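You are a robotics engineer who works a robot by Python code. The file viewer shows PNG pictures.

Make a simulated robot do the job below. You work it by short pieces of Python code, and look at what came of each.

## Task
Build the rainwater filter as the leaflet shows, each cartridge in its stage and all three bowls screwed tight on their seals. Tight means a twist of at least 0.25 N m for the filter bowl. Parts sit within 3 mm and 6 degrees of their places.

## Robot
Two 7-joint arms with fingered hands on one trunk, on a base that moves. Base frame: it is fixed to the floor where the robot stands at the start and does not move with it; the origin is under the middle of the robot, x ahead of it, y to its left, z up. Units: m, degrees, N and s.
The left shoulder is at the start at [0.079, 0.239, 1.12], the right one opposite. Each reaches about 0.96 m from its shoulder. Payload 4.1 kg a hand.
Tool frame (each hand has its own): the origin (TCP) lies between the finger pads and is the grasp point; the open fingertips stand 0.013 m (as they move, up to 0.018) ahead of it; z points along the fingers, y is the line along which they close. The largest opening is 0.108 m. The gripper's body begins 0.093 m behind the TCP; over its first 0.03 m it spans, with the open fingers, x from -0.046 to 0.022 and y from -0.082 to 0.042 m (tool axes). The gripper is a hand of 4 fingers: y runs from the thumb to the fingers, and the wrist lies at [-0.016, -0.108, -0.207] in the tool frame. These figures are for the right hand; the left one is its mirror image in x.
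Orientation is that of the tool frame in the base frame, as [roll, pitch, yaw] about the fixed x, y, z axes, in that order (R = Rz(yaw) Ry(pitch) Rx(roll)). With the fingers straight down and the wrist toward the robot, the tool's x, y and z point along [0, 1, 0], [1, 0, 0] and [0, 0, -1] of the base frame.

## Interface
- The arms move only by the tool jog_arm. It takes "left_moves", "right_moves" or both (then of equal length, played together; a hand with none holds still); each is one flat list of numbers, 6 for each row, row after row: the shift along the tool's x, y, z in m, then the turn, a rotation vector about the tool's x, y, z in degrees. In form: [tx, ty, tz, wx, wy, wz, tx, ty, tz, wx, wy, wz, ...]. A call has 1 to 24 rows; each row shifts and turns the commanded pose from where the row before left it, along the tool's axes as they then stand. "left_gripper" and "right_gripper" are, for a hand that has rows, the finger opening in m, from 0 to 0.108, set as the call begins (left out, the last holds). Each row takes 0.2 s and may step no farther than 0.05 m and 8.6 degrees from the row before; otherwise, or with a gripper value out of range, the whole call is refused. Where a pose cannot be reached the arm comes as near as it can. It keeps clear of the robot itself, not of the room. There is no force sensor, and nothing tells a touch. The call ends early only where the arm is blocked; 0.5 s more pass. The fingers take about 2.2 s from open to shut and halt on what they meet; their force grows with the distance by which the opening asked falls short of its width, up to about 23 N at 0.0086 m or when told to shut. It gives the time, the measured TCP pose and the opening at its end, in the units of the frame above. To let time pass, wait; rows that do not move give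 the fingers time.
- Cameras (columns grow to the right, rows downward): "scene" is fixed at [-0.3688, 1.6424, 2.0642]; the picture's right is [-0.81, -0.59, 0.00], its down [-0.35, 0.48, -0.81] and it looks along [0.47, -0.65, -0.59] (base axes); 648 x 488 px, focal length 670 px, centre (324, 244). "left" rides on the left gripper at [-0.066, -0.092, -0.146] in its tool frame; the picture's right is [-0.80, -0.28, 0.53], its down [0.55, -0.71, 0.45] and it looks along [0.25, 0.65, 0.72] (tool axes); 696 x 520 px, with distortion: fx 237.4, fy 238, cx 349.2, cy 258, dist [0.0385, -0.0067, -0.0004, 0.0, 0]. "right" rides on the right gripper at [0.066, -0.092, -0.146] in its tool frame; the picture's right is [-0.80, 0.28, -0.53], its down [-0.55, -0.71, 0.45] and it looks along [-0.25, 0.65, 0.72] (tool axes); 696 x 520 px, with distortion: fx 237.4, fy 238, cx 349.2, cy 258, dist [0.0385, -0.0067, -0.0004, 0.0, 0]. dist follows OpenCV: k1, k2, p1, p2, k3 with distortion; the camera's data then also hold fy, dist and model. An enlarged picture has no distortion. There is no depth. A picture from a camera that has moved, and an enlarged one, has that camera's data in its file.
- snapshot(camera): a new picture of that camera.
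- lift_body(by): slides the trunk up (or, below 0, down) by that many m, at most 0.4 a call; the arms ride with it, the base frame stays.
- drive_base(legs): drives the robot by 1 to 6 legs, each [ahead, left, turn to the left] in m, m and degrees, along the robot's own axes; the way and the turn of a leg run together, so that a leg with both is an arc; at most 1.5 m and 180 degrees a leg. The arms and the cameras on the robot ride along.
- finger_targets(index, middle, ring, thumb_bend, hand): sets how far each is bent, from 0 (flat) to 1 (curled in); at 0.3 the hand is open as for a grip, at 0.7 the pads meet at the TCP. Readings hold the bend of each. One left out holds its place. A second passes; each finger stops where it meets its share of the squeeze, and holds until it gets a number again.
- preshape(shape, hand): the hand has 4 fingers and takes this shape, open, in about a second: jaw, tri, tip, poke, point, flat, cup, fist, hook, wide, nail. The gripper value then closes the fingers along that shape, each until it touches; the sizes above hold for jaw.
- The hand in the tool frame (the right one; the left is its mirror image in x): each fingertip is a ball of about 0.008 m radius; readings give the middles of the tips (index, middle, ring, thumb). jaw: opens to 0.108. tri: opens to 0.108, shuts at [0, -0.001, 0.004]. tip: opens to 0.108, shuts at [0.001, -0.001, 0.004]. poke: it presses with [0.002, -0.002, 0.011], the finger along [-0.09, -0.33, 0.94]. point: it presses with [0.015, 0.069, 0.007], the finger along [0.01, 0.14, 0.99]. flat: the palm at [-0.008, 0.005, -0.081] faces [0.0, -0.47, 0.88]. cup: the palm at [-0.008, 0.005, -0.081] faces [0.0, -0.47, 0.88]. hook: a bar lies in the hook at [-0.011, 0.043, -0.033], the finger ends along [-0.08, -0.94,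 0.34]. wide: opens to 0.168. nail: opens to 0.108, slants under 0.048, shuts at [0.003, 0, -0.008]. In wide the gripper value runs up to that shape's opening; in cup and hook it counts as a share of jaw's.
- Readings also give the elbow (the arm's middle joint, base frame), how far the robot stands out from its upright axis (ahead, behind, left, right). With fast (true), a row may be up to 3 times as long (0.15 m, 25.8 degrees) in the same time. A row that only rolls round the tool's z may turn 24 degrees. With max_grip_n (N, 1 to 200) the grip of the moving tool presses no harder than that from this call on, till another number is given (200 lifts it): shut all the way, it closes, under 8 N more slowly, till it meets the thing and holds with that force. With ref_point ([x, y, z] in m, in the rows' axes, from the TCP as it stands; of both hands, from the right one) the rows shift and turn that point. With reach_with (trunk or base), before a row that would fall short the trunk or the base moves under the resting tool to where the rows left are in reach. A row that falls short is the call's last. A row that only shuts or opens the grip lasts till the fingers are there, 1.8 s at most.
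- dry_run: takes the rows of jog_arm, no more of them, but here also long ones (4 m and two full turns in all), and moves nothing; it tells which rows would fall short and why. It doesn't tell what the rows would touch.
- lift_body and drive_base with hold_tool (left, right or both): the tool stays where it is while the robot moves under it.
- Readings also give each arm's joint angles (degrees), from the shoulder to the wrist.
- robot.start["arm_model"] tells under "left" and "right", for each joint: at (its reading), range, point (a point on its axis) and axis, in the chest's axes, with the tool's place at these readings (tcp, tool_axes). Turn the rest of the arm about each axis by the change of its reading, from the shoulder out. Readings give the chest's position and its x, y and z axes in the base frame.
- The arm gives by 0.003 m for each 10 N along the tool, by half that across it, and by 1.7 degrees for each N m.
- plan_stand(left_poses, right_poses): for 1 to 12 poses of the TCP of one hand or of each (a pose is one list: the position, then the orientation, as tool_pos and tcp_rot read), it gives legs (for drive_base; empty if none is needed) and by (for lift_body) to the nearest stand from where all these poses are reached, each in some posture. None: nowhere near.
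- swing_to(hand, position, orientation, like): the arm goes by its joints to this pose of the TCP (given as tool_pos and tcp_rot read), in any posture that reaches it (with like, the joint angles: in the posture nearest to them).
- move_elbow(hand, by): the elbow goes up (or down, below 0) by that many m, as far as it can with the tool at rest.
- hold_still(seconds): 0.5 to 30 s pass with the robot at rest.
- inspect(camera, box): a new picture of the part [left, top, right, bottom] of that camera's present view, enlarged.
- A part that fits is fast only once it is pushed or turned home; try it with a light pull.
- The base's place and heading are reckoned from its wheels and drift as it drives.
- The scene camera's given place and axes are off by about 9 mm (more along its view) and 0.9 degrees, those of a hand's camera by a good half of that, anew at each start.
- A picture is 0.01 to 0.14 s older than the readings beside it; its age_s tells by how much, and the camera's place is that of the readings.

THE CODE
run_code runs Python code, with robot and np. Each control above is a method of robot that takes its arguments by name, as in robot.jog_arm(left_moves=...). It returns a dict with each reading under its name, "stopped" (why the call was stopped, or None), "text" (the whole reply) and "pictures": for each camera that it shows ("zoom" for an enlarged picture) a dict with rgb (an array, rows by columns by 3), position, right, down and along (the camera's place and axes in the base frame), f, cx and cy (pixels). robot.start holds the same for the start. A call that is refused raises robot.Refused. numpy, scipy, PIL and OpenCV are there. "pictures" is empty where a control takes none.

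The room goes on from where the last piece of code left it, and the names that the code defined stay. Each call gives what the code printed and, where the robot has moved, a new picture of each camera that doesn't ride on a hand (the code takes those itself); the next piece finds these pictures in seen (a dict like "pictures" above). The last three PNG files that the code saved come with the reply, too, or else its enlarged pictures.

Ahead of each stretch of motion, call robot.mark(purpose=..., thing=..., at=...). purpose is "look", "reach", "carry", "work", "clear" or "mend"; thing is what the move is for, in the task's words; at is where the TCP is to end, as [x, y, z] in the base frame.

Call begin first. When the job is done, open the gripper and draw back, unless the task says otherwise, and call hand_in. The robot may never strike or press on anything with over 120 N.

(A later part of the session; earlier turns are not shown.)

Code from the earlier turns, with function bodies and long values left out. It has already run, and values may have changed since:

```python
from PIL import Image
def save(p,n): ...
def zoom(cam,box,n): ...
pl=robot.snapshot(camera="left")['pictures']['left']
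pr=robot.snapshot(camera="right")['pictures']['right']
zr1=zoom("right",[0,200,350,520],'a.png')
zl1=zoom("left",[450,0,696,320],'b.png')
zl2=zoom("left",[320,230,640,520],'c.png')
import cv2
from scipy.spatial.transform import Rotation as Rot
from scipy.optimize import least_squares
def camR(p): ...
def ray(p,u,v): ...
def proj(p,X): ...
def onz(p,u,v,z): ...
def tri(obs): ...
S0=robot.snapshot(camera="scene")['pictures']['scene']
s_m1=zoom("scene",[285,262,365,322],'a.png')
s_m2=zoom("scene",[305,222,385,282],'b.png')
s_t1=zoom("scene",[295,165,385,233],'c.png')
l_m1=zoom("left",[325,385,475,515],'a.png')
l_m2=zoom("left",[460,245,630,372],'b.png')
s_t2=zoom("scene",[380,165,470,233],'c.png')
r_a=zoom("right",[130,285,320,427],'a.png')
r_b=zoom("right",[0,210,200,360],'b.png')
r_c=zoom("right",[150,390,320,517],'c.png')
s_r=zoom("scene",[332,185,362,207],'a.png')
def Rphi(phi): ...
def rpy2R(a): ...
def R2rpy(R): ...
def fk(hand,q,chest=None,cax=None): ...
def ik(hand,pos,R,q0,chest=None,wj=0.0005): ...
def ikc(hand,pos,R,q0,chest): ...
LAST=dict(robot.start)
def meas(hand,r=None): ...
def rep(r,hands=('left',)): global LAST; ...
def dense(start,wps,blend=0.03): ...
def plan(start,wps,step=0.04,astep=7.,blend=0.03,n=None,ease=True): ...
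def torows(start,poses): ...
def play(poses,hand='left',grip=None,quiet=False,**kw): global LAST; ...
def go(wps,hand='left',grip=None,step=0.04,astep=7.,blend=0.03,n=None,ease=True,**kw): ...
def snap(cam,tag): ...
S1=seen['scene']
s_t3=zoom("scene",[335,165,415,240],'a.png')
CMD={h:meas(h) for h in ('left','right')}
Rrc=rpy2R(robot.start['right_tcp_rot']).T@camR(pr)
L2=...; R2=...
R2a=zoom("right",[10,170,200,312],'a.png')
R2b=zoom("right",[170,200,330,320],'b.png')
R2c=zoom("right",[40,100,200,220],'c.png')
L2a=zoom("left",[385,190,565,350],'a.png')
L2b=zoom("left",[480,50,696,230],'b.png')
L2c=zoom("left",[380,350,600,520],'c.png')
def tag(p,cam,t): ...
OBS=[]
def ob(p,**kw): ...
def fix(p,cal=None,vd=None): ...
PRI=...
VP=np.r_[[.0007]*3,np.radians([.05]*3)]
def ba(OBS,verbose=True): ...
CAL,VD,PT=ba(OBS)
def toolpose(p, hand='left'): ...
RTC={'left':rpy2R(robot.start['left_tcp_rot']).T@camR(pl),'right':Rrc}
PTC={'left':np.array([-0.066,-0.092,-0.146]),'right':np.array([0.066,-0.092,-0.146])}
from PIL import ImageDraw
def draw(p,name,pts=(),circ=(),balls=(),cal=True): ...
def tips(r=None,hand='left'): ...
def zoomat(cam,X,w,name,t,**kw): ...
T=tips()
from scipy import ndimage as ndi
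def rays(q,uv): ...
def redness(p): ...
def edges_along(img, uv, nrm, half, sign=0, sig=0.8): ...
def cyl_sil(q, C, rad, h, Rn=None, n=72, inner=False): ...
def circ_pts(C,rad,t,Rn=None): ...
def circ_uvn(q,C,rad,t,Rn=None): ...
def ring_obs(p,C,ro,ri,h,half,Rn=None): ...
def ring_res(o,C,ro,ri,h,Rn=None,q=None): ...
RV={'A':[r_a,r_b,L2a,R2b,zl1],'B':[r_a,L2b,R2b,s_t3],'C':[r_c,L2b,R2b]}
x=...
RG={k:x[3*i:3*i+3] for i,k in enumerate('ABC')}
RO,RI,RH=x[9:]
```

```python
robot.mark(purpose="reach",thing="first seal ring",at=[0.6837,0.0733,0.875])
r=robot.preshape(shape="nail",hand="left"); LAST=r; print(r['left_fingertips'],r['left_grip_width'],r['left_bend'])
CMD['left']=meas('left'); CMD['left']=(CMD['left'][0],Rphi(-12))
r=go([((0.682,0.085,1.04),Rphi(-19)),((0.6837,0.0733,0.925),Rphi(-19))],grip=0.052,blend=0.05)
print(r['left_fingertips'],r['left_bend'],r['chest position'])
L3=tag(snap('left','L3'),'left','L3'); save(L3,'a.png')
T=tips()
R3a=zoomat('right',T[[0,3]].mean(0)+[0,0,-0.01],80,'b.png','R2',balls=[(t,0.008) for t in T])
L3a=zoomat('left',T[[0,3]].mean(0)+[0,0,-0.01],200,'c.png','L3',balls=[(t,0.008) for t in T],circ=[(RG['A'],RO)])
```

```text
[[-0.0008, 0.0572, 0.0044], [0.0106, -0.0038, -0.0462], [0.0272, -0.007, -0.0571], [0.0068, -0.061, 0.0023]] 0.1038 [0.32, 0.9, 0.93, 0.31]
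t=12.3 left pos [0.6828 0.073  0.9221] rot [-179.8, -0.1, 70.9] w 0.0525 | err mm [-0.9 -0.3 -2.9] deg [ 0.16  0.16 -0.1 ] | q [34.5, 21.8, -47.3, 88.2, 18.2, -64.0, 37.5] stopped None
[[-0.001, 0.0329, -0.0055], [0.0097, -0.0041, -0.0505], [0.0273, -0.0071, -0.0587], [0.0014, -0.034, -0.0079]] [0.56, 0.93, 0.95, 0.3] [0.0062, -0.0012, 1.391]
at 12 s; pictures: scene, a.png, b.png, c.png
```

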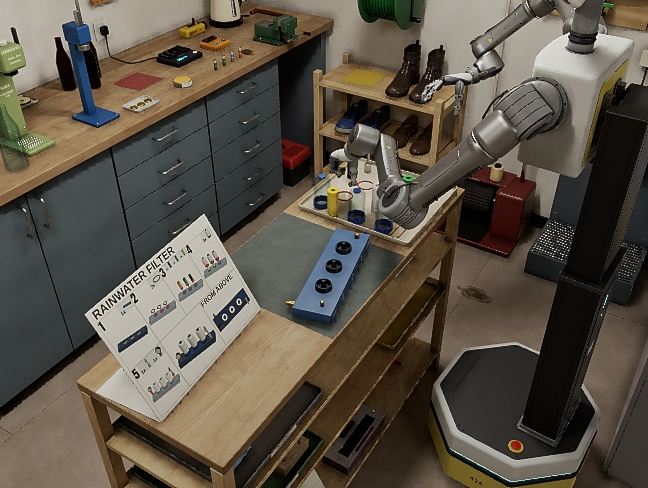

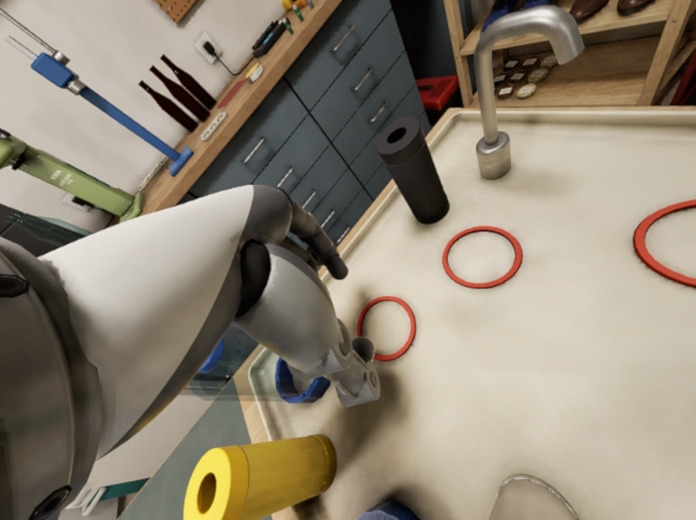

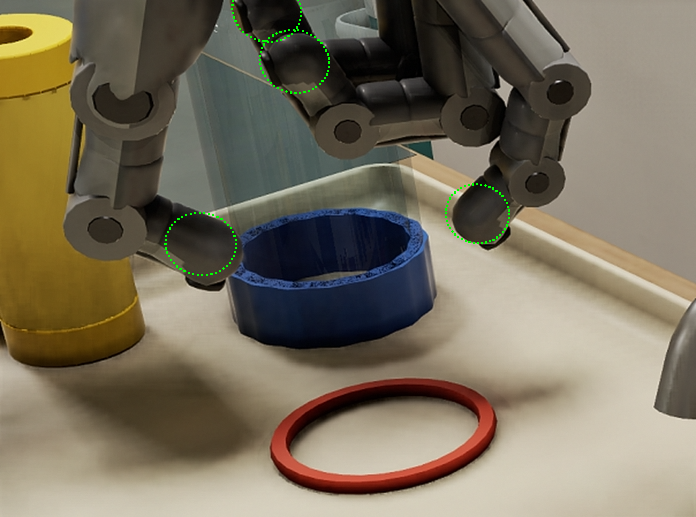

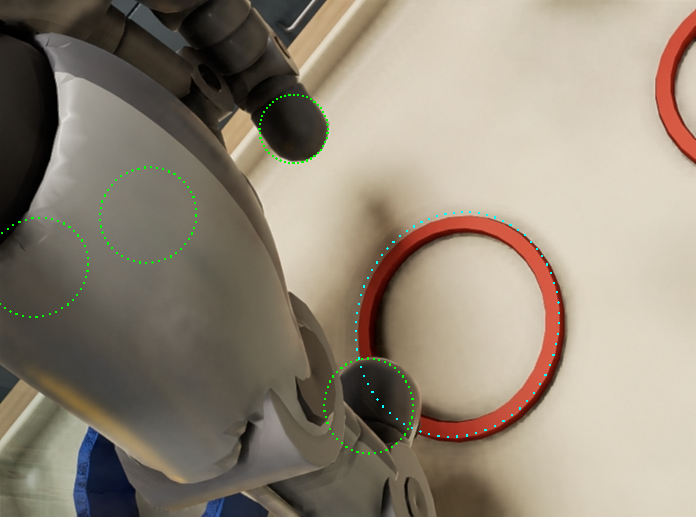

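```python
def rectify(p,X,up,f,size=(700,520),name=None,grid=None):
    q=fix(p); z=np.array(X)-q['position']; z/=np.linalg.norm(z); x=np.cross(z,up); x/=np.linalg.norm(x); y=np.cross(z,x)
    v=dict(position=q['position'],right=x,down=y,along=z,f=f,cx=size[0]/2,cy=size[1]/2)
    U,V=np.meshgrid(np.arange(size[0])+.5,np.arange(size[1])+.5); D=np.stack([(U-v['cx'])/f,(V-v['cy'])/f,np.ones_like(U)],-1).reshape(-1,3)@camR(v).T
    uv=proj(q,q['position']+D).reshape(size[1],size[0],2).astype(np.float32)-.5
    v['rgb']=cv2.remap(np.asarray(p['rgb']).astype(np.uint8),uv[...,0],uv[...,1],cv2.INTER_CUBIC); return v
def gamma(v,g=0.6):
    v=dict(v); v['rgb']=(255*(np.asarray(v['rgb'])/255.)**g).astype(np.uint8); return v
pL,RL=meas('left')
for i,nm in ((3,'a.png'),(0,'b.png')):
    z=zoomat('right',T[i],40,nm,'R2')
    v=gamma(rectify(z,T[i],[0,0,1],8000))
    g=[T[i]+RL[:,1]*a*0.005+np.array([0,0,b*0.005]) for a in range(-2,3) for b in range(-3,2)]
    draw(v,nm,pts=g,balls=[(T[i],0.008)],cal=False)
z=zoomat('scene',T[[0,3]].mean(0)+[0,0,-0.02],60,'c.png','s',balls=[(t,0.008) for t in T])
d=fix(R2)['position']-T[0]; print(RL.T@d/np.linalg.norm(d),np.linalg.norm(d))
```

```text
[-0.9048 -0.1298 -0.4055] 0.6137265765989064
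at 12 s; pictures: a.png, b.png, c.png
```

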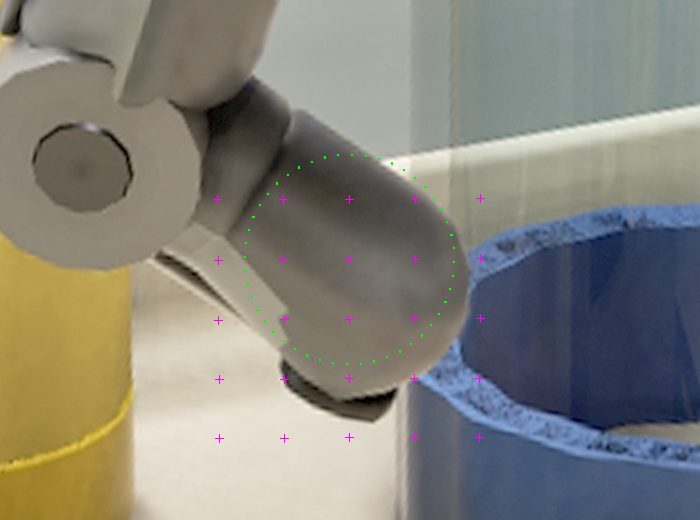

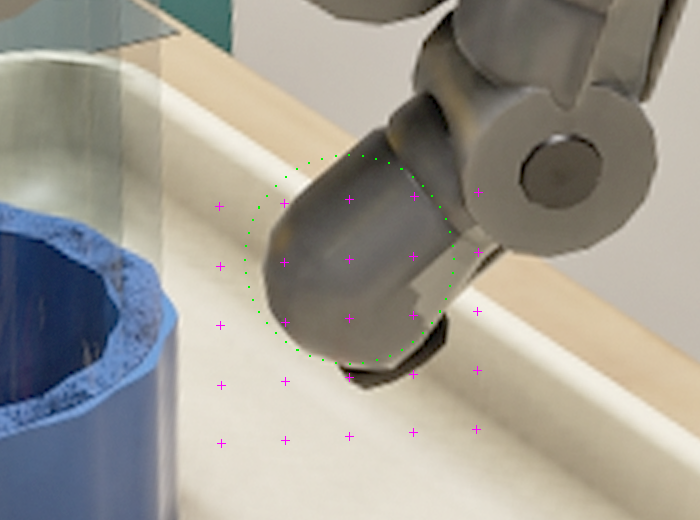

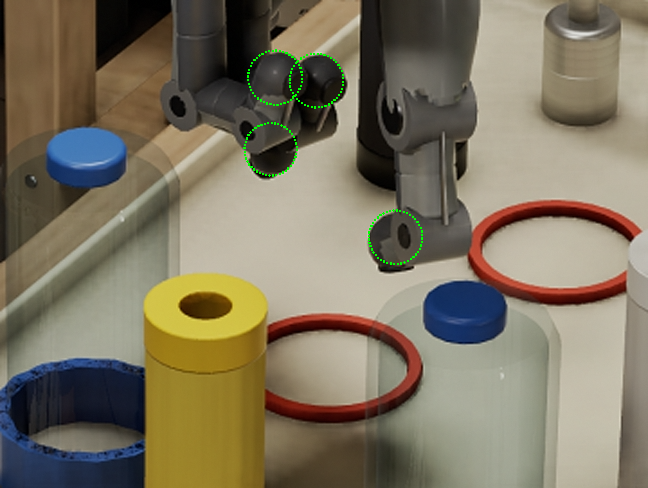

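```python
L3b=zoomat('left',RG['A'],116,'a.png','L3',circ=[(RG['A'],RO)])
L3c=tag(zoom('left',[360,100,540,300],'b.png'),'left','L3')
L3d=tag(zoom('left',[170,400,350,520],'c.png'),'left','L3')
L3e=zoomat('left',RG['C'],160,'d.png','L3',circ=[(RG['C'],RO)])
for p in (L3b,L3c,L3d):
    for k in ('black','yel'): print(k,proj(fix(p),PT[k]))
```

```text
black [[ 424.7633 -866.0735]]
yel [[-679.9311 1210.6059]]
black [[210.4039  88.6459]]
yel [[-271.1474  993.8987]]
black [[ 876.8639 -974.4746]]
yel [[147.971  395.7476]]
at 12 s; pictures: b.png, c.png, d.png
```

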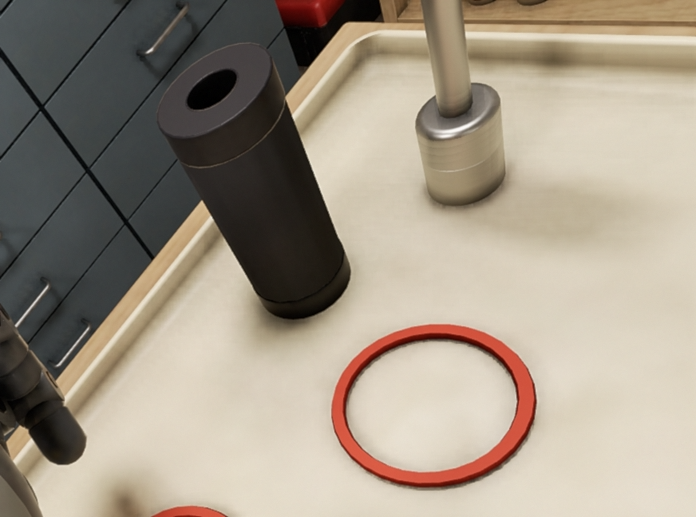

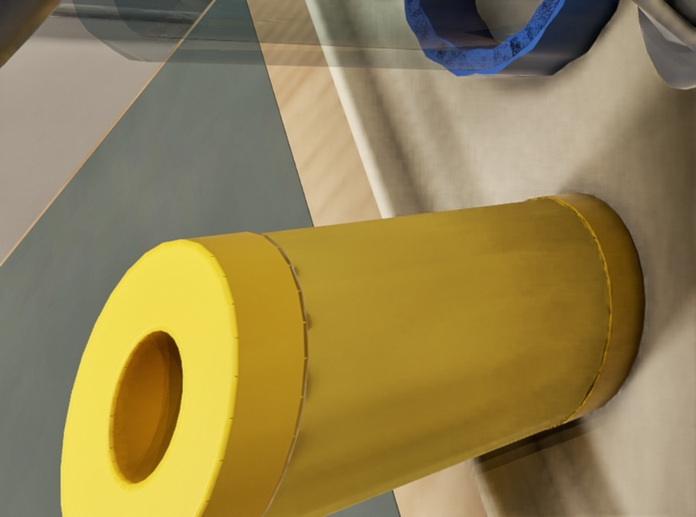

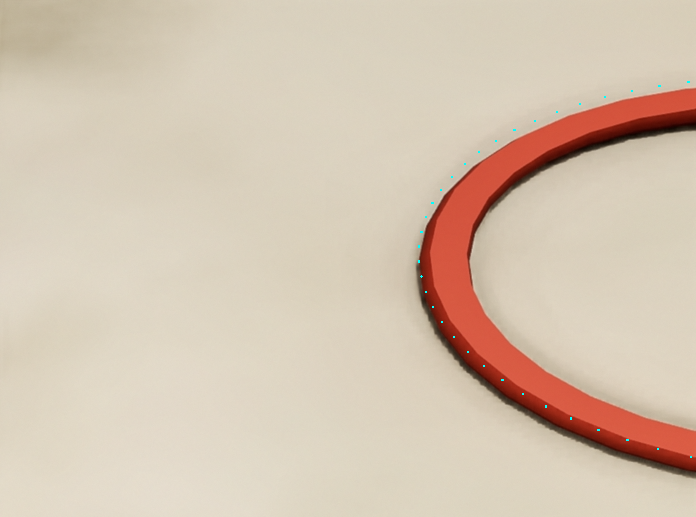

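```python
ob(L3c,black=(211,89)); ob(L3d,yel=(147,406))
RV['A']+= [L3b,R3a]; RV['B']+=[L3c]; RV['C']+=[L3e]
def fit_ring(pics,C0,z=None,tilt=False,halfs=(10,5,3),verbose=True,Rn0=None):
    Rn0=np.eye(3) if Rn0 is None else Rn0
    x=np.r_[C0,0,0]
    def get(x): return x[:3],(Rot.from_rotvec([x[3]*30,x[4]*30,0]).as_matrix()@Rn0 if tilt else Rn0)
    for half in halfs:
        C,Rn=get(x); O=sum([ring_obs(p,C,RO,RI,RH,half,Rn) for p in pics],[])
        def res(x):
            C,Rn=get(x); return np.concatenate([ring_res(o,C,RO,RI,RH,Rn) for o in O]+[[(x[2]-z)*1e5 if z is not None else 0,x[3]*10,x[4]*10]])
        s=least_squares(res,x,loss='soft_l1',x_scale=0.001); x=s.x
    C,Rn=get(x)
    if verbose: print('ring',np.round(C,4),'normal',np.round(Rn[:,2],3),'res',round(np.median(np.abs(s.fun)),2),len(s.fun))
    return C,Rn
fit_ring([L3b],RG['A']); fit_ring([L3b],RG['A'],z=0.867); fit_ring([L3b],RG['A'],tilt=True)
def ba2(OBS,RV,RG,extra=None,verbose=True,half=5):
    global RO,RI,RH
    names=sorted({k for _,k,_,_ in OBS}); names=[k for k in names if len({o[0]['tag'] for o in OBS if o[1]==k})>1]
    O=[o for o in OBS if o[1] in names]; tags=sorted(({o[0]['tag'] for o in O}|{p['tag'] for k in RV for p in RV[k]})-{'s'}); cams=['scene','left','right']
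    X0=np.array([tri([(fix(p),u,v) for p,k2,u,v in O if k2==k])[0] for k in names]); rk=list(RV)
    RO_={k:sum([ring_obs(p,fit_ring([p],RG[k],verbose=False,halfs=(10,5))[0],RO,RI,RH,3) for p in RV[k]],[]) for k in rk}
    pics={id(o[0]):o[0] for o in O}; grp={i:[o for o in O if id(o[0])==i] for i in pics}; nt=18+6*len(tags); npn=3*len(names)
    x0=np.zeros(nt+npn+3*len(rk)+3); G0=np.array([RG[k] for k in rk]); D0=np.array([RO,RI,RH])
    def unpack(x):
        cal={c:x[6*i:6*i+6]*PRI[c] for i,c in enumerate(cams)}; vd={t:x[18+6*i:24+6*i]*VP for i,t in enumerate(tags)}
        return cal,vd,X0+x[nt:nt+npn].reshape(-1,3)*0.01,G0+x[nt+npn:-3].reshape(-1,3)*0.01,D0+x[-3:]*0.001
    def res(x):
        cal,vd,X,G,D=unpack(x); out=[x[:nt]]; cache={}
        def F(p):
            if id(p) not in cache: cache[id(p)]=fix(p,cal,vd)
            return cache[id(p)]
        for i,p in pics.items():
            g=grp[i]; out.append(((proj(F(p),X[[names.index(o[1]) for o in g]])-np.array([o[2:4] for o in g]))/1.2).ravel())
        for j,k in enumerate(rk):
            for o in RO_[k]: out.append(ring_res(o,G[j],*D,q=F(o[0]))/4.)
        P=dict(zip(names,X))
        for grp_ in (['sp1','sp2','sp3'],['yel','green','black','white'],['bA','bB','bC'],['cBL','cBR','cFL','cFR']):
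            z=np.array([P[k][2] for k in grp_ if k in P]); out.append((z-z.mean())/0.0003)
        out.append((G[:3,2]-G[:3,2].mean())/0.0002)
        if extra: out.append(extra(cal,vd,P,F))
        return np.concatenate(out)
    s=least_squares(res,x0,loss='soft_l1',f_scale=1.5,max_nfev=15); cal,vd,X,G,D=unpack(s.x); RO,RI,RH=D
    sd=np.sqrt(np.diag(np.linalg.inv(s.jac.T@s.jac)))
    if verbose:
        for i,c in enumerate(cams): print(c,np.round(cal[c][:3]*1000,1),np.round(np.degrees(cal[c][3:]),2),'sd',np.round(sd[6*i:6*i+3]*PRI[c][:3]*1000,1),np.round(np.degrees(sd[6*i+3:6*i+6]*PRI[c][3:]),2))
        for t in tags: print(t,np.round(vd[t][:3]*1000,1),np.round(np.degrees(vd[t][3:]),2))
        for j,k in enumerate(names): print(k,X[j],np.round(sd[nt+3*j:][:3]*10,1),[float(np.round(np.linalg.norm(proj(fix(p,cal,vd),X[j])[0]-[u,v]),1)) for p,k2,u,v in O if k2==k])
        print(G,D)
    return cal,vd,dict(zip(names,X)),dict(zip(rk,G))
# fingertip ball centres seen in the pictures tie the cameras to the hand
TIPOBS=[(L3a,T[0].copy(),294.5,129.5,4.),(L3a,T[3].copy(),370,409,6.),(R3a,T[0].copy(),481,216,2.5),(R3a,T[3].copy(),203,250,2.5)]
def extra(cal,vd,P,F): return np.concatenate([(proj(F(p),X)[0]-[u,v])/s for p,X,u,v,s in TIPOBS])
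CAL,VD,PT,RG=ba2(OBS,RV,RG,extra)
print(extra(CAL,VD,PT,fix))
```

```text
ring [0.6827 0.0734 0.8669] normal [0. 0. 1.] res 0.49 126
ring [0.6827 0.0734 0.867 ] normal [0. 0. 1.] res 0.49 126
ring [0.683  0.0735 0.8663] normal [-0.01  -0.003  1.   ] res 0.49 126
scene [ 0.3  3.5 -3.5] [-0.21  0.1   0.16] sd [4.2 3.9 6.6] [0.11 0.11 0.15]
left [-4.4  0.2  3.2] [ 0.1   0.08 -0.18] sd [0.9 0.9 1. ] [0.11 0.09 0.1 ]
right [0.8 1.4 0.1] [ 0.1  -0.12 -0.2 ] sd [1.2 1.  1.3] [0.09 0.12 0.09]
L0 [-0.2 -0.2  0.1] [ 0.01 -0.01 -0.03]
L2 [ 0.2  0.5 -0. ] [-0.    0.02  0.08]
L3 [-0.1 -0.2 -0. ] [-0.   -0.01 -0.03]
R0 [-0.1  0.7  0. ] [-0.02  0.01 -0.01]
R2 [ 0.1 -0.7 -0. ] [ 0.02 -0.01  0.01]
bA [0.7129 0.1586 0.9748] [0.6 0.8 0.7] [1.2, 0.6, 0.3, 1.6, 1.3]
bB [0.575  0.1651 0.975 ] [0.6 0.9 0.7] [0.5, 1.2, 0.5, 1.0, 0.8]
bC [0.4772 0.1583 0.9748] [0.7 1.2 0.7] [0.5, 0.6]
black [ 0.7323 -0.046   0.9592] [0.7 0.8 0.7] [0.4, 0.1, 0.3, 0.6, 0.7]
cBL [0.4636 0.6345 0.8929] [1.2 1.6 0.9] [0.8, 0.7]
cBR [0.5749 0.275  0.8928] [0.8 0.9 0.9] [1.1, 0.3, 0.5, 2.5]
cFL [0.3612 0.6024 0.8929] [1.3 1.6 0.9] [0.2, 0.9]
cFR [0.4725 0.2434 0.8929] [0.7 1.  0.9] [0.9, 2.1, 0.8, 0.8]
gpeg [0.402  0.5857 0.91  ] [1.2 1.5 1. ] [0.6, 0.7, 1.1]
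green [ 0.4958 -0.0126  0.9592] [0.7 1.2 0.7] [0.7, 0.8, 0.3]
sp1 [0.4416 0.5248 0.9196] [1.1 1.3 0.9] [0.6, 0.9, 1.0]
sp2 [0.4682 0.439  0.9196] [1.  1.2 0.9] [0.7, 1.1, 0.4]
sp3 [0.4952 0.3529 0.9196] [0.8 1.  0.9] [1.2, 0.8, 0.5, 0.6]
tpeg [0.4966 0.2802 0.9097] [0.7 1.  0.8] [0.7, 0.7, 1.1, 0.7, 0.8]
white [0.5511 0.0817 0.9591] [0.7 1.  0.7] [1.5, 2.1, 1.7]
yel [0.6491 0.1883 0.9592] [0.6 0.8 0.7] [1.3, 0.1, 0.5, 1.5, 0.8, 0.2, 0.4]
[[ 0.6832  0.0734  0.8676]
 [ 0.6627 -0.0253  0.8676]
 [ 0.5728 -0.0928  0.8675]] [0.0288 0.0245 0.0024]
[ 0.5381  0.4207  0.5369 -0.0262 -0.2826  0.2231  0.3413 -1.2667]
at 12 s; pictures: none, as the robot has not moved
```

```python
SAMP=[]
def addsamp(p,r):
    pp,R=meas('left',r); U,_,Vt=np.linalg.svd(camR(p)); SAMP.append((R.T@(p['position']-pp),R.T@U@Vt))
    PTC['left']=(np.sum([s[0] for s in SAMP],0)+3*np.array([-0.066,-0.092,-0.146]))/(len(SAMP)+3); RTC['left']=Rot.from_matrix(np.array([s[1] for s in SAMP])).mean().as_matrix()
addsamp(pl,robot.start); addsamp(L3,LAST)
NV=[3]
def look():
    # hand-camera picture, and the tool pose averaged from its two readings
    NV[0]+=1; t='L%d'%NV[0]; p=tag(snap('left',t),'left',t); addsamp(p,LAST)
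    a,Ra=meas('left'); b,Rb=toolpose(p); P=(a+b)/2; R=Rot.from_matrix(np.array([Ra,Rb])).mean().as_matrix()
    p['tool']=(P,R); p['reading']=LAST
    U,_,Vt=np.linalg.svd(camR(p)); Rc=U@Vt
    VD[t]=np.r_[Rc.T@(P+R@PTC['left']-p['position']),Rot.from_matrix(Rc.T@R@RTC['left']).as_rotvec()]
    print(t,'tool',np.round(P,4),'off mm',np.round((P-CMD['left'][0])*1000,1),'deg',np.round(np.degrees(Rot.from_matrix(R@CMD['left'][1].T).as_rotvec()),2),'diff',np.round((a-b)*1000,1))
    return p
print(toolpose(L3)[0],meas('left')[0],CMD['left'][0])
off=(toolpose(L3)[0]+meas('left')[0])/2-CMD['left'][0]; print(off)
Rg=Rphi(-19); tgt=np.array([0.6832,0.0734,0.875])-Rg@np.array([0.0002,0.0007,0])
r=go([(tgt-off,Rg)],step=0.02)
L4=look(); T=tips(); print(LAST['left_fingertips'])
R4a=zoomat('right',RG['A']+[0,0,0.01],60,'a.png','R2')
L4a=zoomat('left',RG['A'],140,'b.png',L4['tag'],balls=[(T[0],0.0073),(T[3],0.009)],circ=[(RG['A'],RO)])
```

```text
[0.6834 0.0727 0.9219] [0.6828 0.073  0.9221] [0.6837 0.0733 0.925 ]
[-0.0006 -0.0004 -0.003 ]
t=13.6 left pos [0.682  0.0722 0.8751] rot [-179.7, -0.1, 70.9] w 0.0525 | err mm [-1.1 -1.7 -2.9] deg [ 0.19  0.25 -0.1 ] | q [33.2, 20.0, -49.2, 81.7, 16.1, -57.6, 37.8] stopped None
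L4 tool [0.6819 0.0724 0.8745] off mm [-1.2 -1.5 -3.5] deg [ 0.19  0.21 -0.07] diff [ 0.3 -0.4  1.1]
[[-0.001, 0.0329, -0.0055], [0.0097, -0.0041, -0.0505], [0.0273, -0.0071, -0.0587], [0.0014, -0.034, -0.0079]]
at 14 s; pictures: scene, a.png, b.png
```

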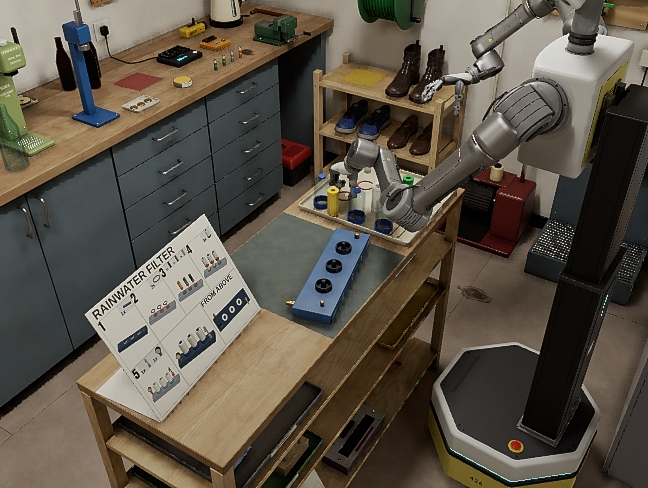

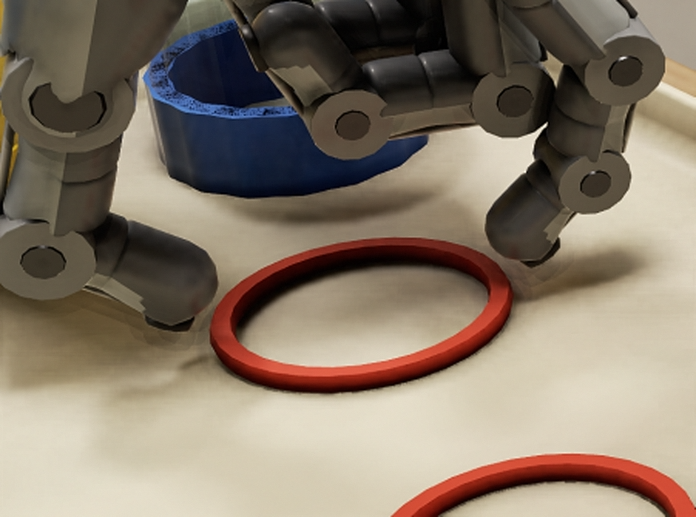

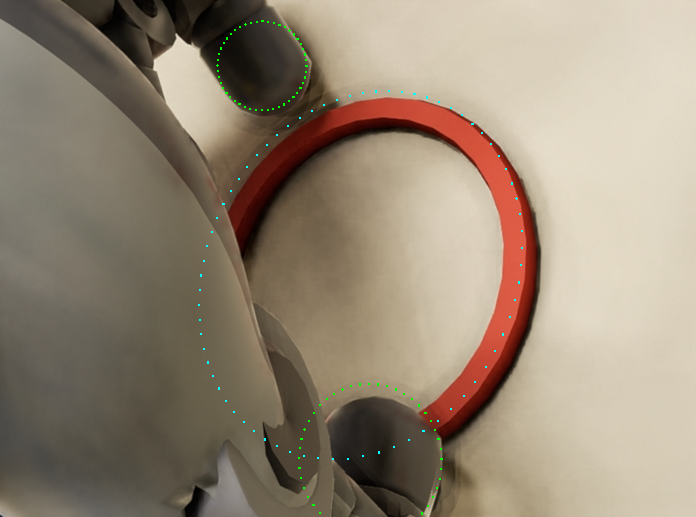

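```python
def intool(X,L): P,R=L['tool']; return R.T@(np.array(X)-P)
C,_=fit_ring([L4a],RG['A'],halfs=(16,8,3)); print(intool(C,L4)*1000)
C2,_=fit_ring([L4a],RG['A'],z=0.8676,halfs=(16,8,3)); print(intool(C2,L4)*1000)
fit_ring([R4a],RG['A'],z=0.8676)
L4b=zoomat('left',RG['B'],140,'c.png',L4['tag'],circ=[(RG['B'],RO)])
fit_ring([L4b],RG['B'],halfs=(16,8,3));fit_ring([L4b],RG['B'],z=0.8676,halfs=(16,8,3))
print(VD[L4['tag']], PTC['left'])
draw(R4a,'a.png',balls=[(T[0],0.0073),(T[3],0.009)],circ=[(RG['A'],RO)])
```

```text
ring [0.6816 0.0734 0.8673] normal [0. 0. 1.] res 0.48 92
[ 0.8716 -0.5608  7.2833]
ring [0.6814 0.0734 0.8676] normal [0. 0. 1.] res 0.5 92
[ 0.8033 -0.7623  6.9436]
ring [0.683  0.0733 0.8676] normal [0. 0. 1.] res 0.99 146
ring [ 0.661  -0.0252  0.8672] normal [0. 0. 1.] res 0.51 147
ring [ 0.6608 -0.025   0.8676] normal [0. 0. 1.] res 0.51 147
[-0.0004 -0.0005 -0.0003 -0.0003  0.0008  0.0003] [-0.0659 -0.0921 -0.1455]
at 14 s; pictures: c.png, a.png
```

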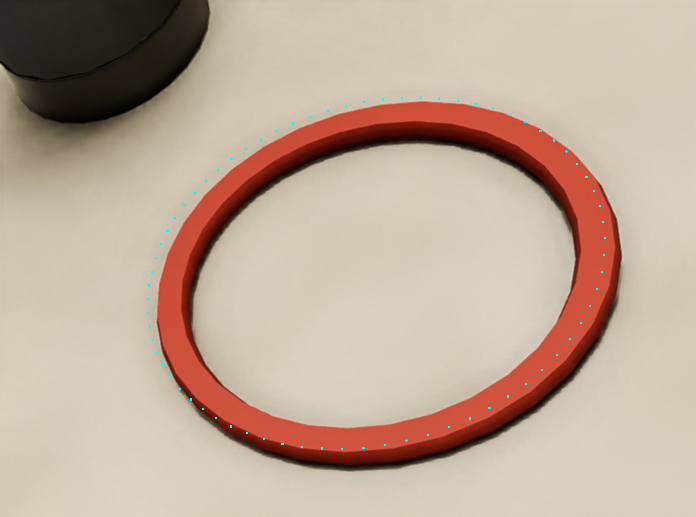

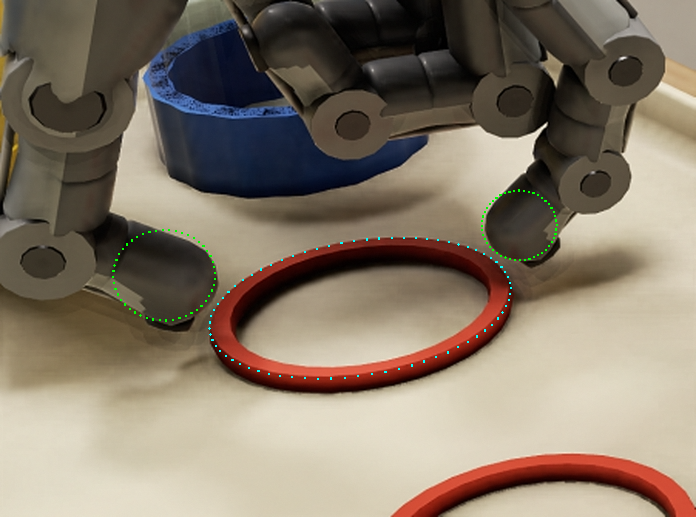

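```python
def rel(d,hand='left',frame='tool',dphi=0.):
    p,R=CMD[hand]; d=np.array(d,float); return (p+(R@d if frame=='tool' else d),Rot.from_euler('z',dphi,degrees=True).as_matrix()@R)
r=go([rel([0.0005,-0.0010,0.0067])],step=0.006,n=2)
print(LAST['left_fingertips'],LAST['left_bend'])
L5=look(); T=tips()
R5a=zoomat('right',RG['A']+[0,0,0.01],60,'a.png','R2')
L5a=zoomat('left',RG['A'],140,'b.png',L5['tag'],balls=[(T[0],0.0073),(T[3],0.009)])
C,_=fit_ring([L5a],RG['A'],halfs=(16,8,3)); print(intool(C,L5)*1000)
```

```text
t=15.0 left pos [0.6817 0.0725 0.8686] rot [-179.8, 0.0, 70.9] w 0.0521 | err mm [-0.6 -2.2 -2.7] deg [ 0.07  0.19 -0.1 ] | q [32.7, 19.9, -49.3, 80.9, 15.7, -56.6, 37.7] stopped None
[[-0.0003, 0.0341, -0.0061], [0.0097, -0.0041, -0.0505], [0.0273, -0.0071, -0.0587], [0.0014, -0.034, -0.0079]] [0.55, 0.93, 0.95, 0.32]
L5 tool [0.6818 0.0732 0.8686] off mm [-0.5 -1.5 -2.7] deg [ 0.1   0.16 -0.06] diff [-0.2 -1.3  0.1]
ring [0.6833 0.0737 0.8684] normal [0. 0. 1.] res 0.48 87
[0.9882 1.2943 0.172 ]
at 15 s; pictures: scene, a.png, b.png
```

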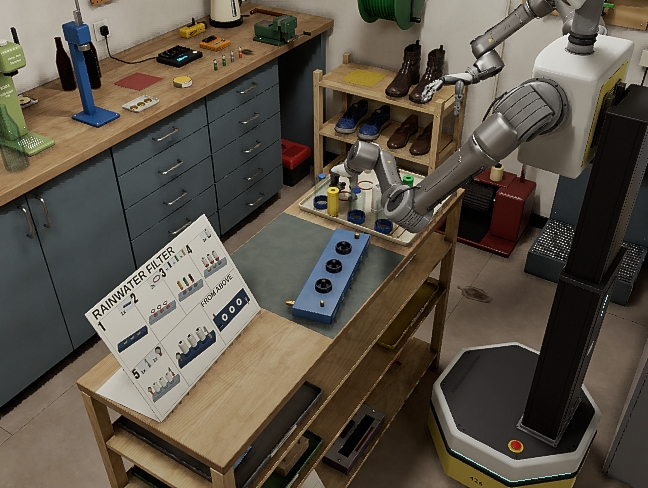

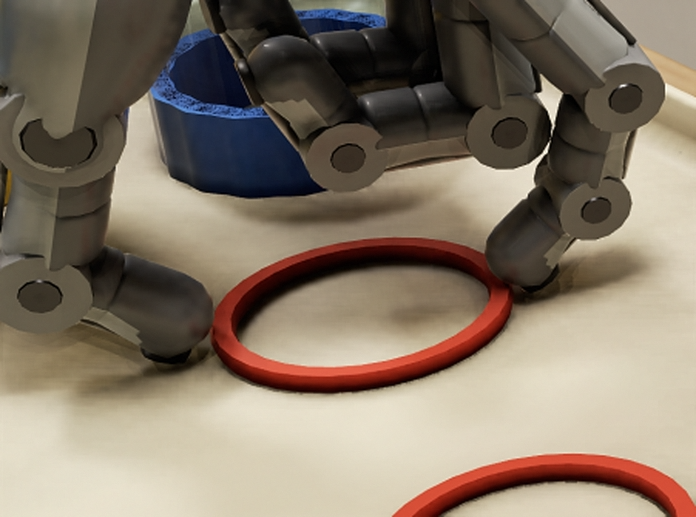

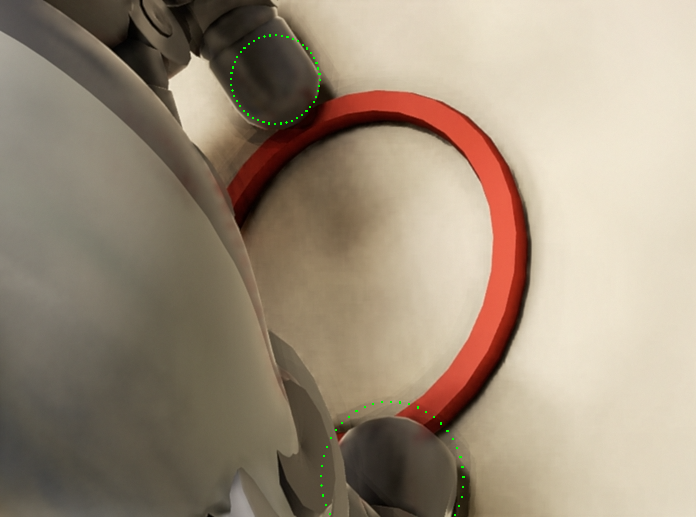

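```python
r=go([rel([0.0003,0.0003,0.0008])],n=1,grip=0.0,max_grip_n=5)
print(LAST['left_fingertips'],LAST['left_bend'],r['text'][:200])
L6=look(); T=tips()
R5a=zoomat('right',RG['A']+[0,0,0.01],60,'a.png','R2')
L6a=zoomat('left',RG['A'],140,'b.png',L6['tag'],balls=[(T[0],0.0073),(T[3],0.009)])
C,_=fit_ring([L6a],RG['A'],halfs=(16,8,3)); print(intool(C,L6)*1000)
```

```text
t=16.6 left pos [0.6828 0.0741 0.8679] rot [-179.8, 0.0, 70.9] w 0.0498 | err mm [ 0.1 -0.8 -2.6] deg [ 0.07  0.19 -0.1 ] | q [32.7, 19.9, -49.3, 80.9, 15.8, -56.5, 37.6] stopped None
[[0.0003, 0.0321, -0.0061], [0.0095, -0.0047, -0.0591], [0.026, -0.0072, -0.0666], [0.0021, -0.0312, -0.0077]] [0.57, 0.98, 0.99, 0.31] time_s: 16.6
left_tool_pos: [0.6828, 0.0741, 0.8679]
left_tcp_rot: [-179.8, 0.0, 70.9]
left_grip_width: 0.0498
left_shape: nail
left_bend: [0.57, 0.98, 0.99, 0.31]
left_fingertips: [[0.0003, 0.0321, -
L6 tool [0.6825 0.0738 0.8677] off mm [-0.2 -1.  -2.8] deg [ 0.1   0.21 -0.08] diff [0.7 0.5 0.4]
ring [0.6826 0.0742 0.8675] normal [0. 0. 1.] res 0.46 84
[ 0.4159 -0.0204  0.2382]
at 17 s; pictures: scene, a.png, b.png
```

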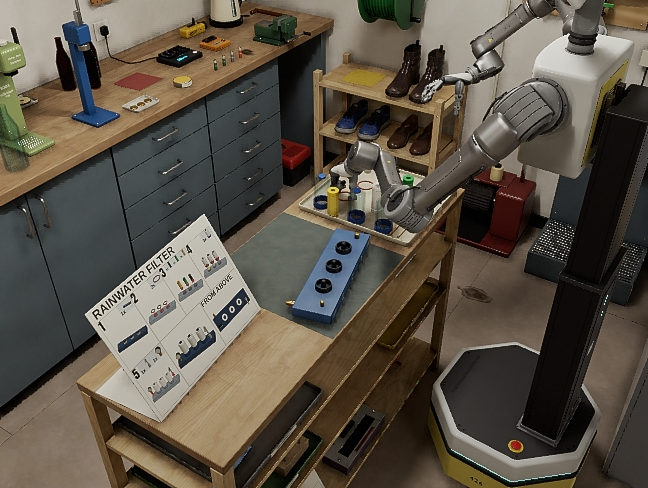

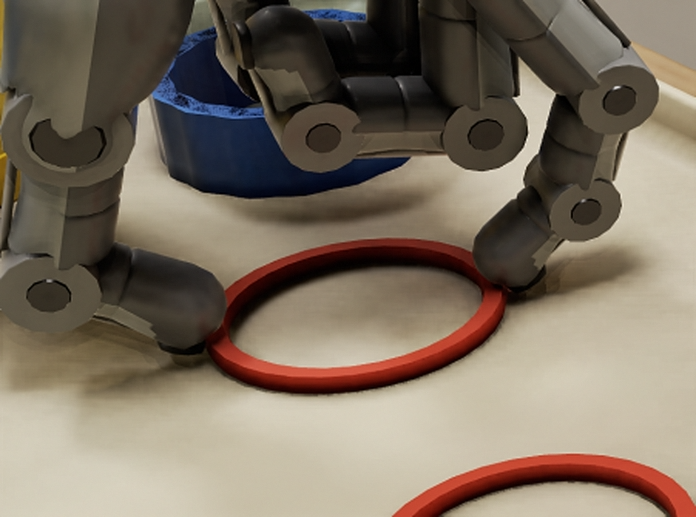

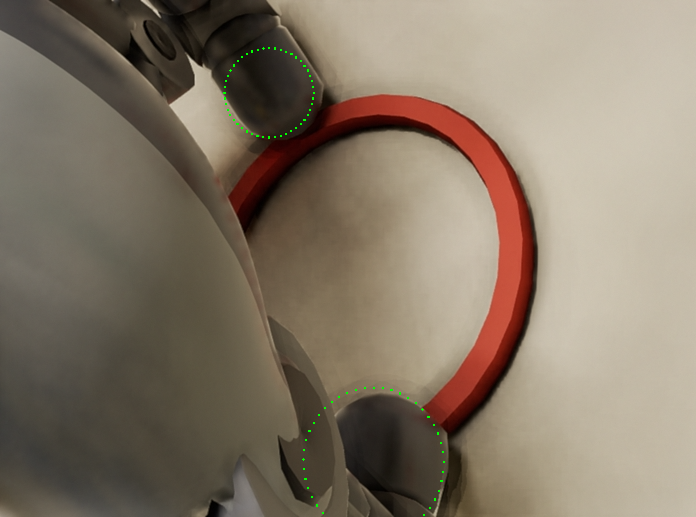

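```python
robot.mark(purpose="carry",thing="first seal ring",at=[0.4416,0.5248,0.905])
r=go([rel([0,0,0.024],frame='base')],step=0.008,ease=False)
print(LAST['left_fingertips'],LAST['left_bend'])
L7=look(); T=tips()
R7a=zoomat('right',L7['tool'][0],60,'a.png','R2')
L7a=zoomat('left',L7['tool'][0],140,'b.png',L7['tag'])
C,Rn=fit_ring([L7a,R7a],L7['tool'][0],halfs=(20,10,5,3),tilt=True); print(intool(C,L7)*1000)
```

```text
t=17.7 left pos [0.6816 0.0724 0.8923] rot [-179.8, 0.0, 70.9] w 0.0506 | err mm [-1.1 -2.5 -2.2] deg [ 0.07  0.19 -0.1 ] | q [33.4, 20.9, -48.4, 84.4, 16.8, -59.9, 37.6] stopped None
[[-0.0001, 0.0311, -0.0047], [0.0089, -0.0027, -0.0623], [0.027, -0.0057, -0.0674], [0.0026, -0.0314, -0.0068]] [0.58, 1.0, 1.0, 0.3]
L7 tool [0.682  0.0725 0.8916] off mm [-0.7 -2.4 -2.9] deg [ 0.04  0.19 -0.05] diff [-0.8 -0.2  1.3]
ring [0.6814 0.073  0.8909] normal [-0.029 -0.063  0.998] res 1.0 213
[ 0.3186 -0.7074  0.711 ]
at 18 s; pictures: scene, a.png, b.png
```

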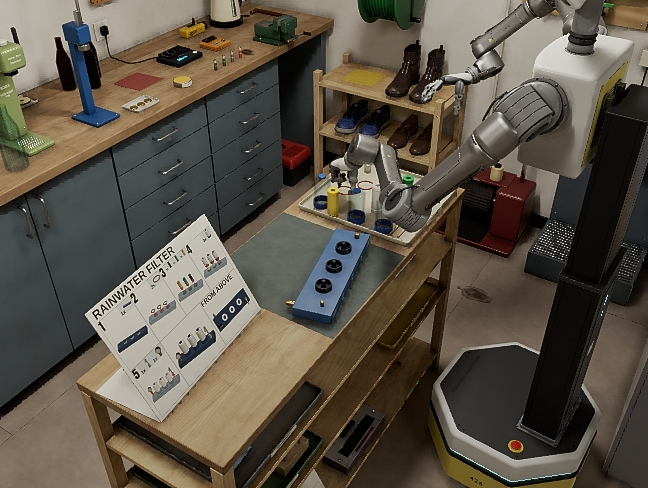

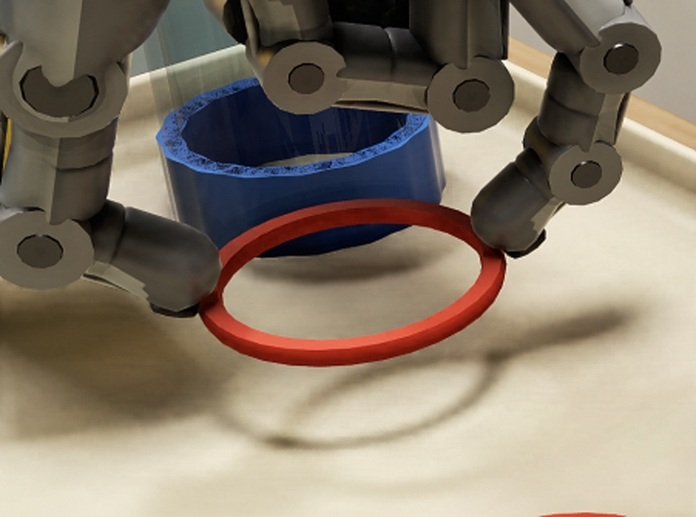

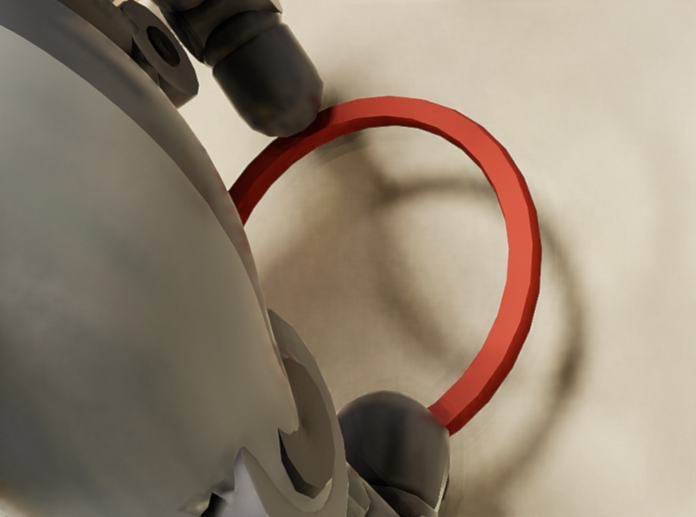

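```python
OFF=np.array([-0.0006,-0.0015,-0.0028])
s1=PT['sp1'].copy()
r=go([((0.680,0.078,1.02),Rphi(-19)),((0.46,0.49,1.02),Rphi(10)),(np.r_[s1[:2],0.940]-OFF,Rphi(10))],blend=[0.04,0.06],step=0.04)
L8=look(); save(L8,'a.png')
L8a=zoomat('left',s1,170,'b.png',L8['tag'],pts=[s1],circ=[(np.r_[s1[:2],0.91],0.0235)])
z=zoomat('scene',s1,70,'c.png','s',pts=[s1],circ=[(np.r_[s1[:2],0.91],0.0235)])
C,Rn=fit_ring([L8a],L8['tool'][0],halfs=(20,10,5,3),tilt=True); print(intool(C,L8)*1000)
```

```text
t=22.3 left pos [0.4423 0.5265 0.9415] rot [-179.9, 0.0, 100.0] w 0.0506 | err mm [ 0.1  0.2 -1.3] deg [-0.02  0.1   0.  ] | q [-19.4, 56.5, -5.3, 117.3, 28.4, -52.4, 38.5] stopped None
L8 tool [0.4426 0.5272 0.9417] off mm [ 0.4  0.8 -1.1] deg [-0.03  0.11  0.03] diff [-0.6 -1.3 -0.3]
ring [0.4412 0.5267 0.9424] normal [ 0.041 -0.143  0.989] res 0.47 84
[-0.1803 -1.4621 -0.7265]
at 22 s; pictures: scene, a.png, b.png, c.png
```

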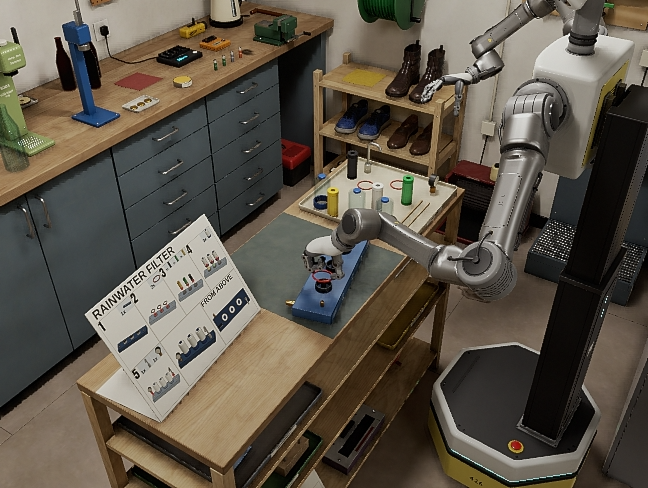

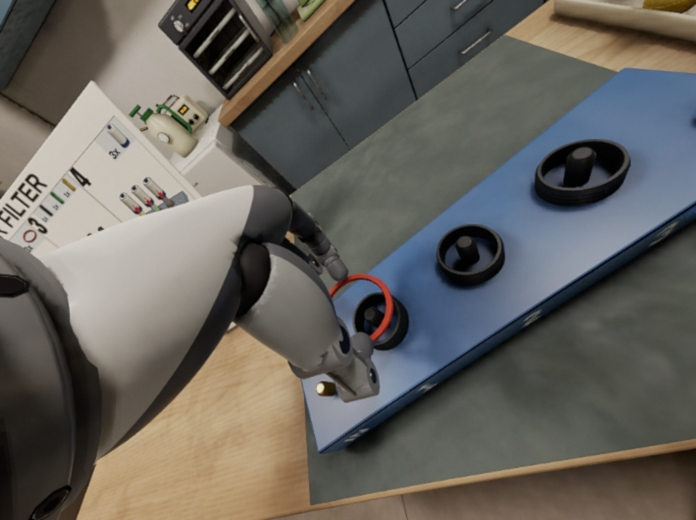

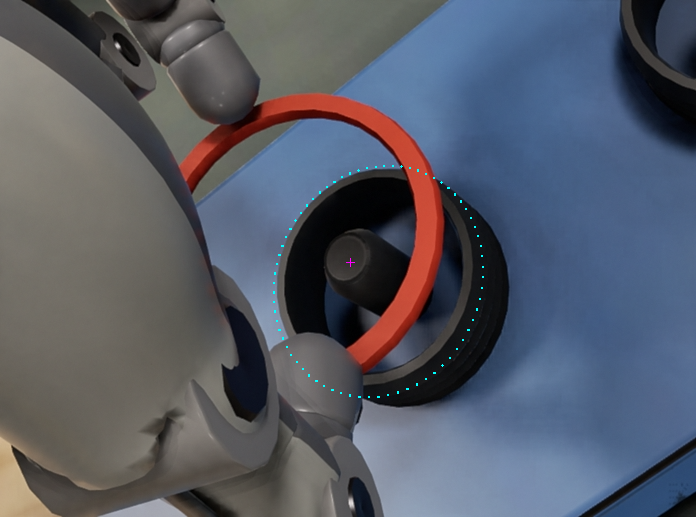

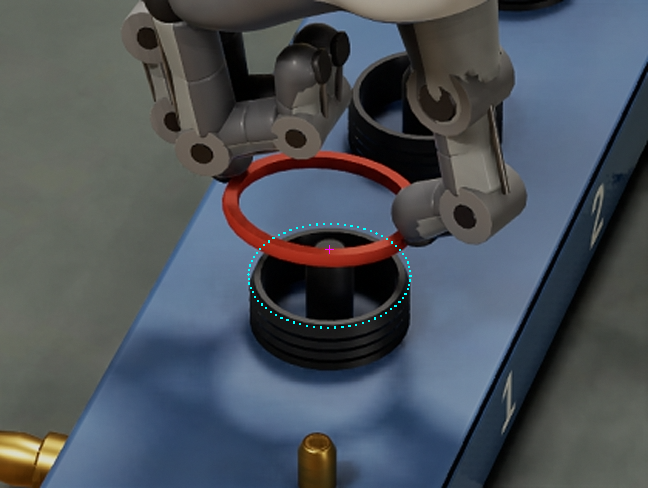

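```python
S8a=z
R8a=zoomat('right',s1+[0,0,0.01],50,'a.png','R2',pts=[s1],circ=[(np.r_[s1[:2],0.91],0.0235)])
L8b=zoomat('left',(PT['sp2']+PT['sp3'])/2,230,'b.png',L8['tag'],pts=[PT['sp2'],PT['sp3']])
L8c=zoomat('left',PT['gpeg']+[-0.01,0,-0.01],150,'c.png',L8['tag'],pts=[PT['gpeg'],PT['cFL']])
C,Rn=fit_ring([L8a,S8a],C,halfs=(8,5,3),tilt=True,Rn0=Rn); print(intool(C,L8)*1000)
C,Rn=fit_ring([L8a,S8a,R8a],C,halfs=(8,5,3),tilt=True,Rn0=Rn); print(intool(C,L8)*1000)
```

```text
ring [0.4426 0.5278 0.9394] normal [ 0.008 -0.142  0.99 ] res 0.89 159
[0.6029 0.0872 2.2502]
ring [0.4429 0.5278 0.9391] normal [ 0.016 -0.149  0.989] res 1.09 237
[0.6119 0.4691 2.55  ]
at 22 s; pictures: a.png, b.png, c.png
```

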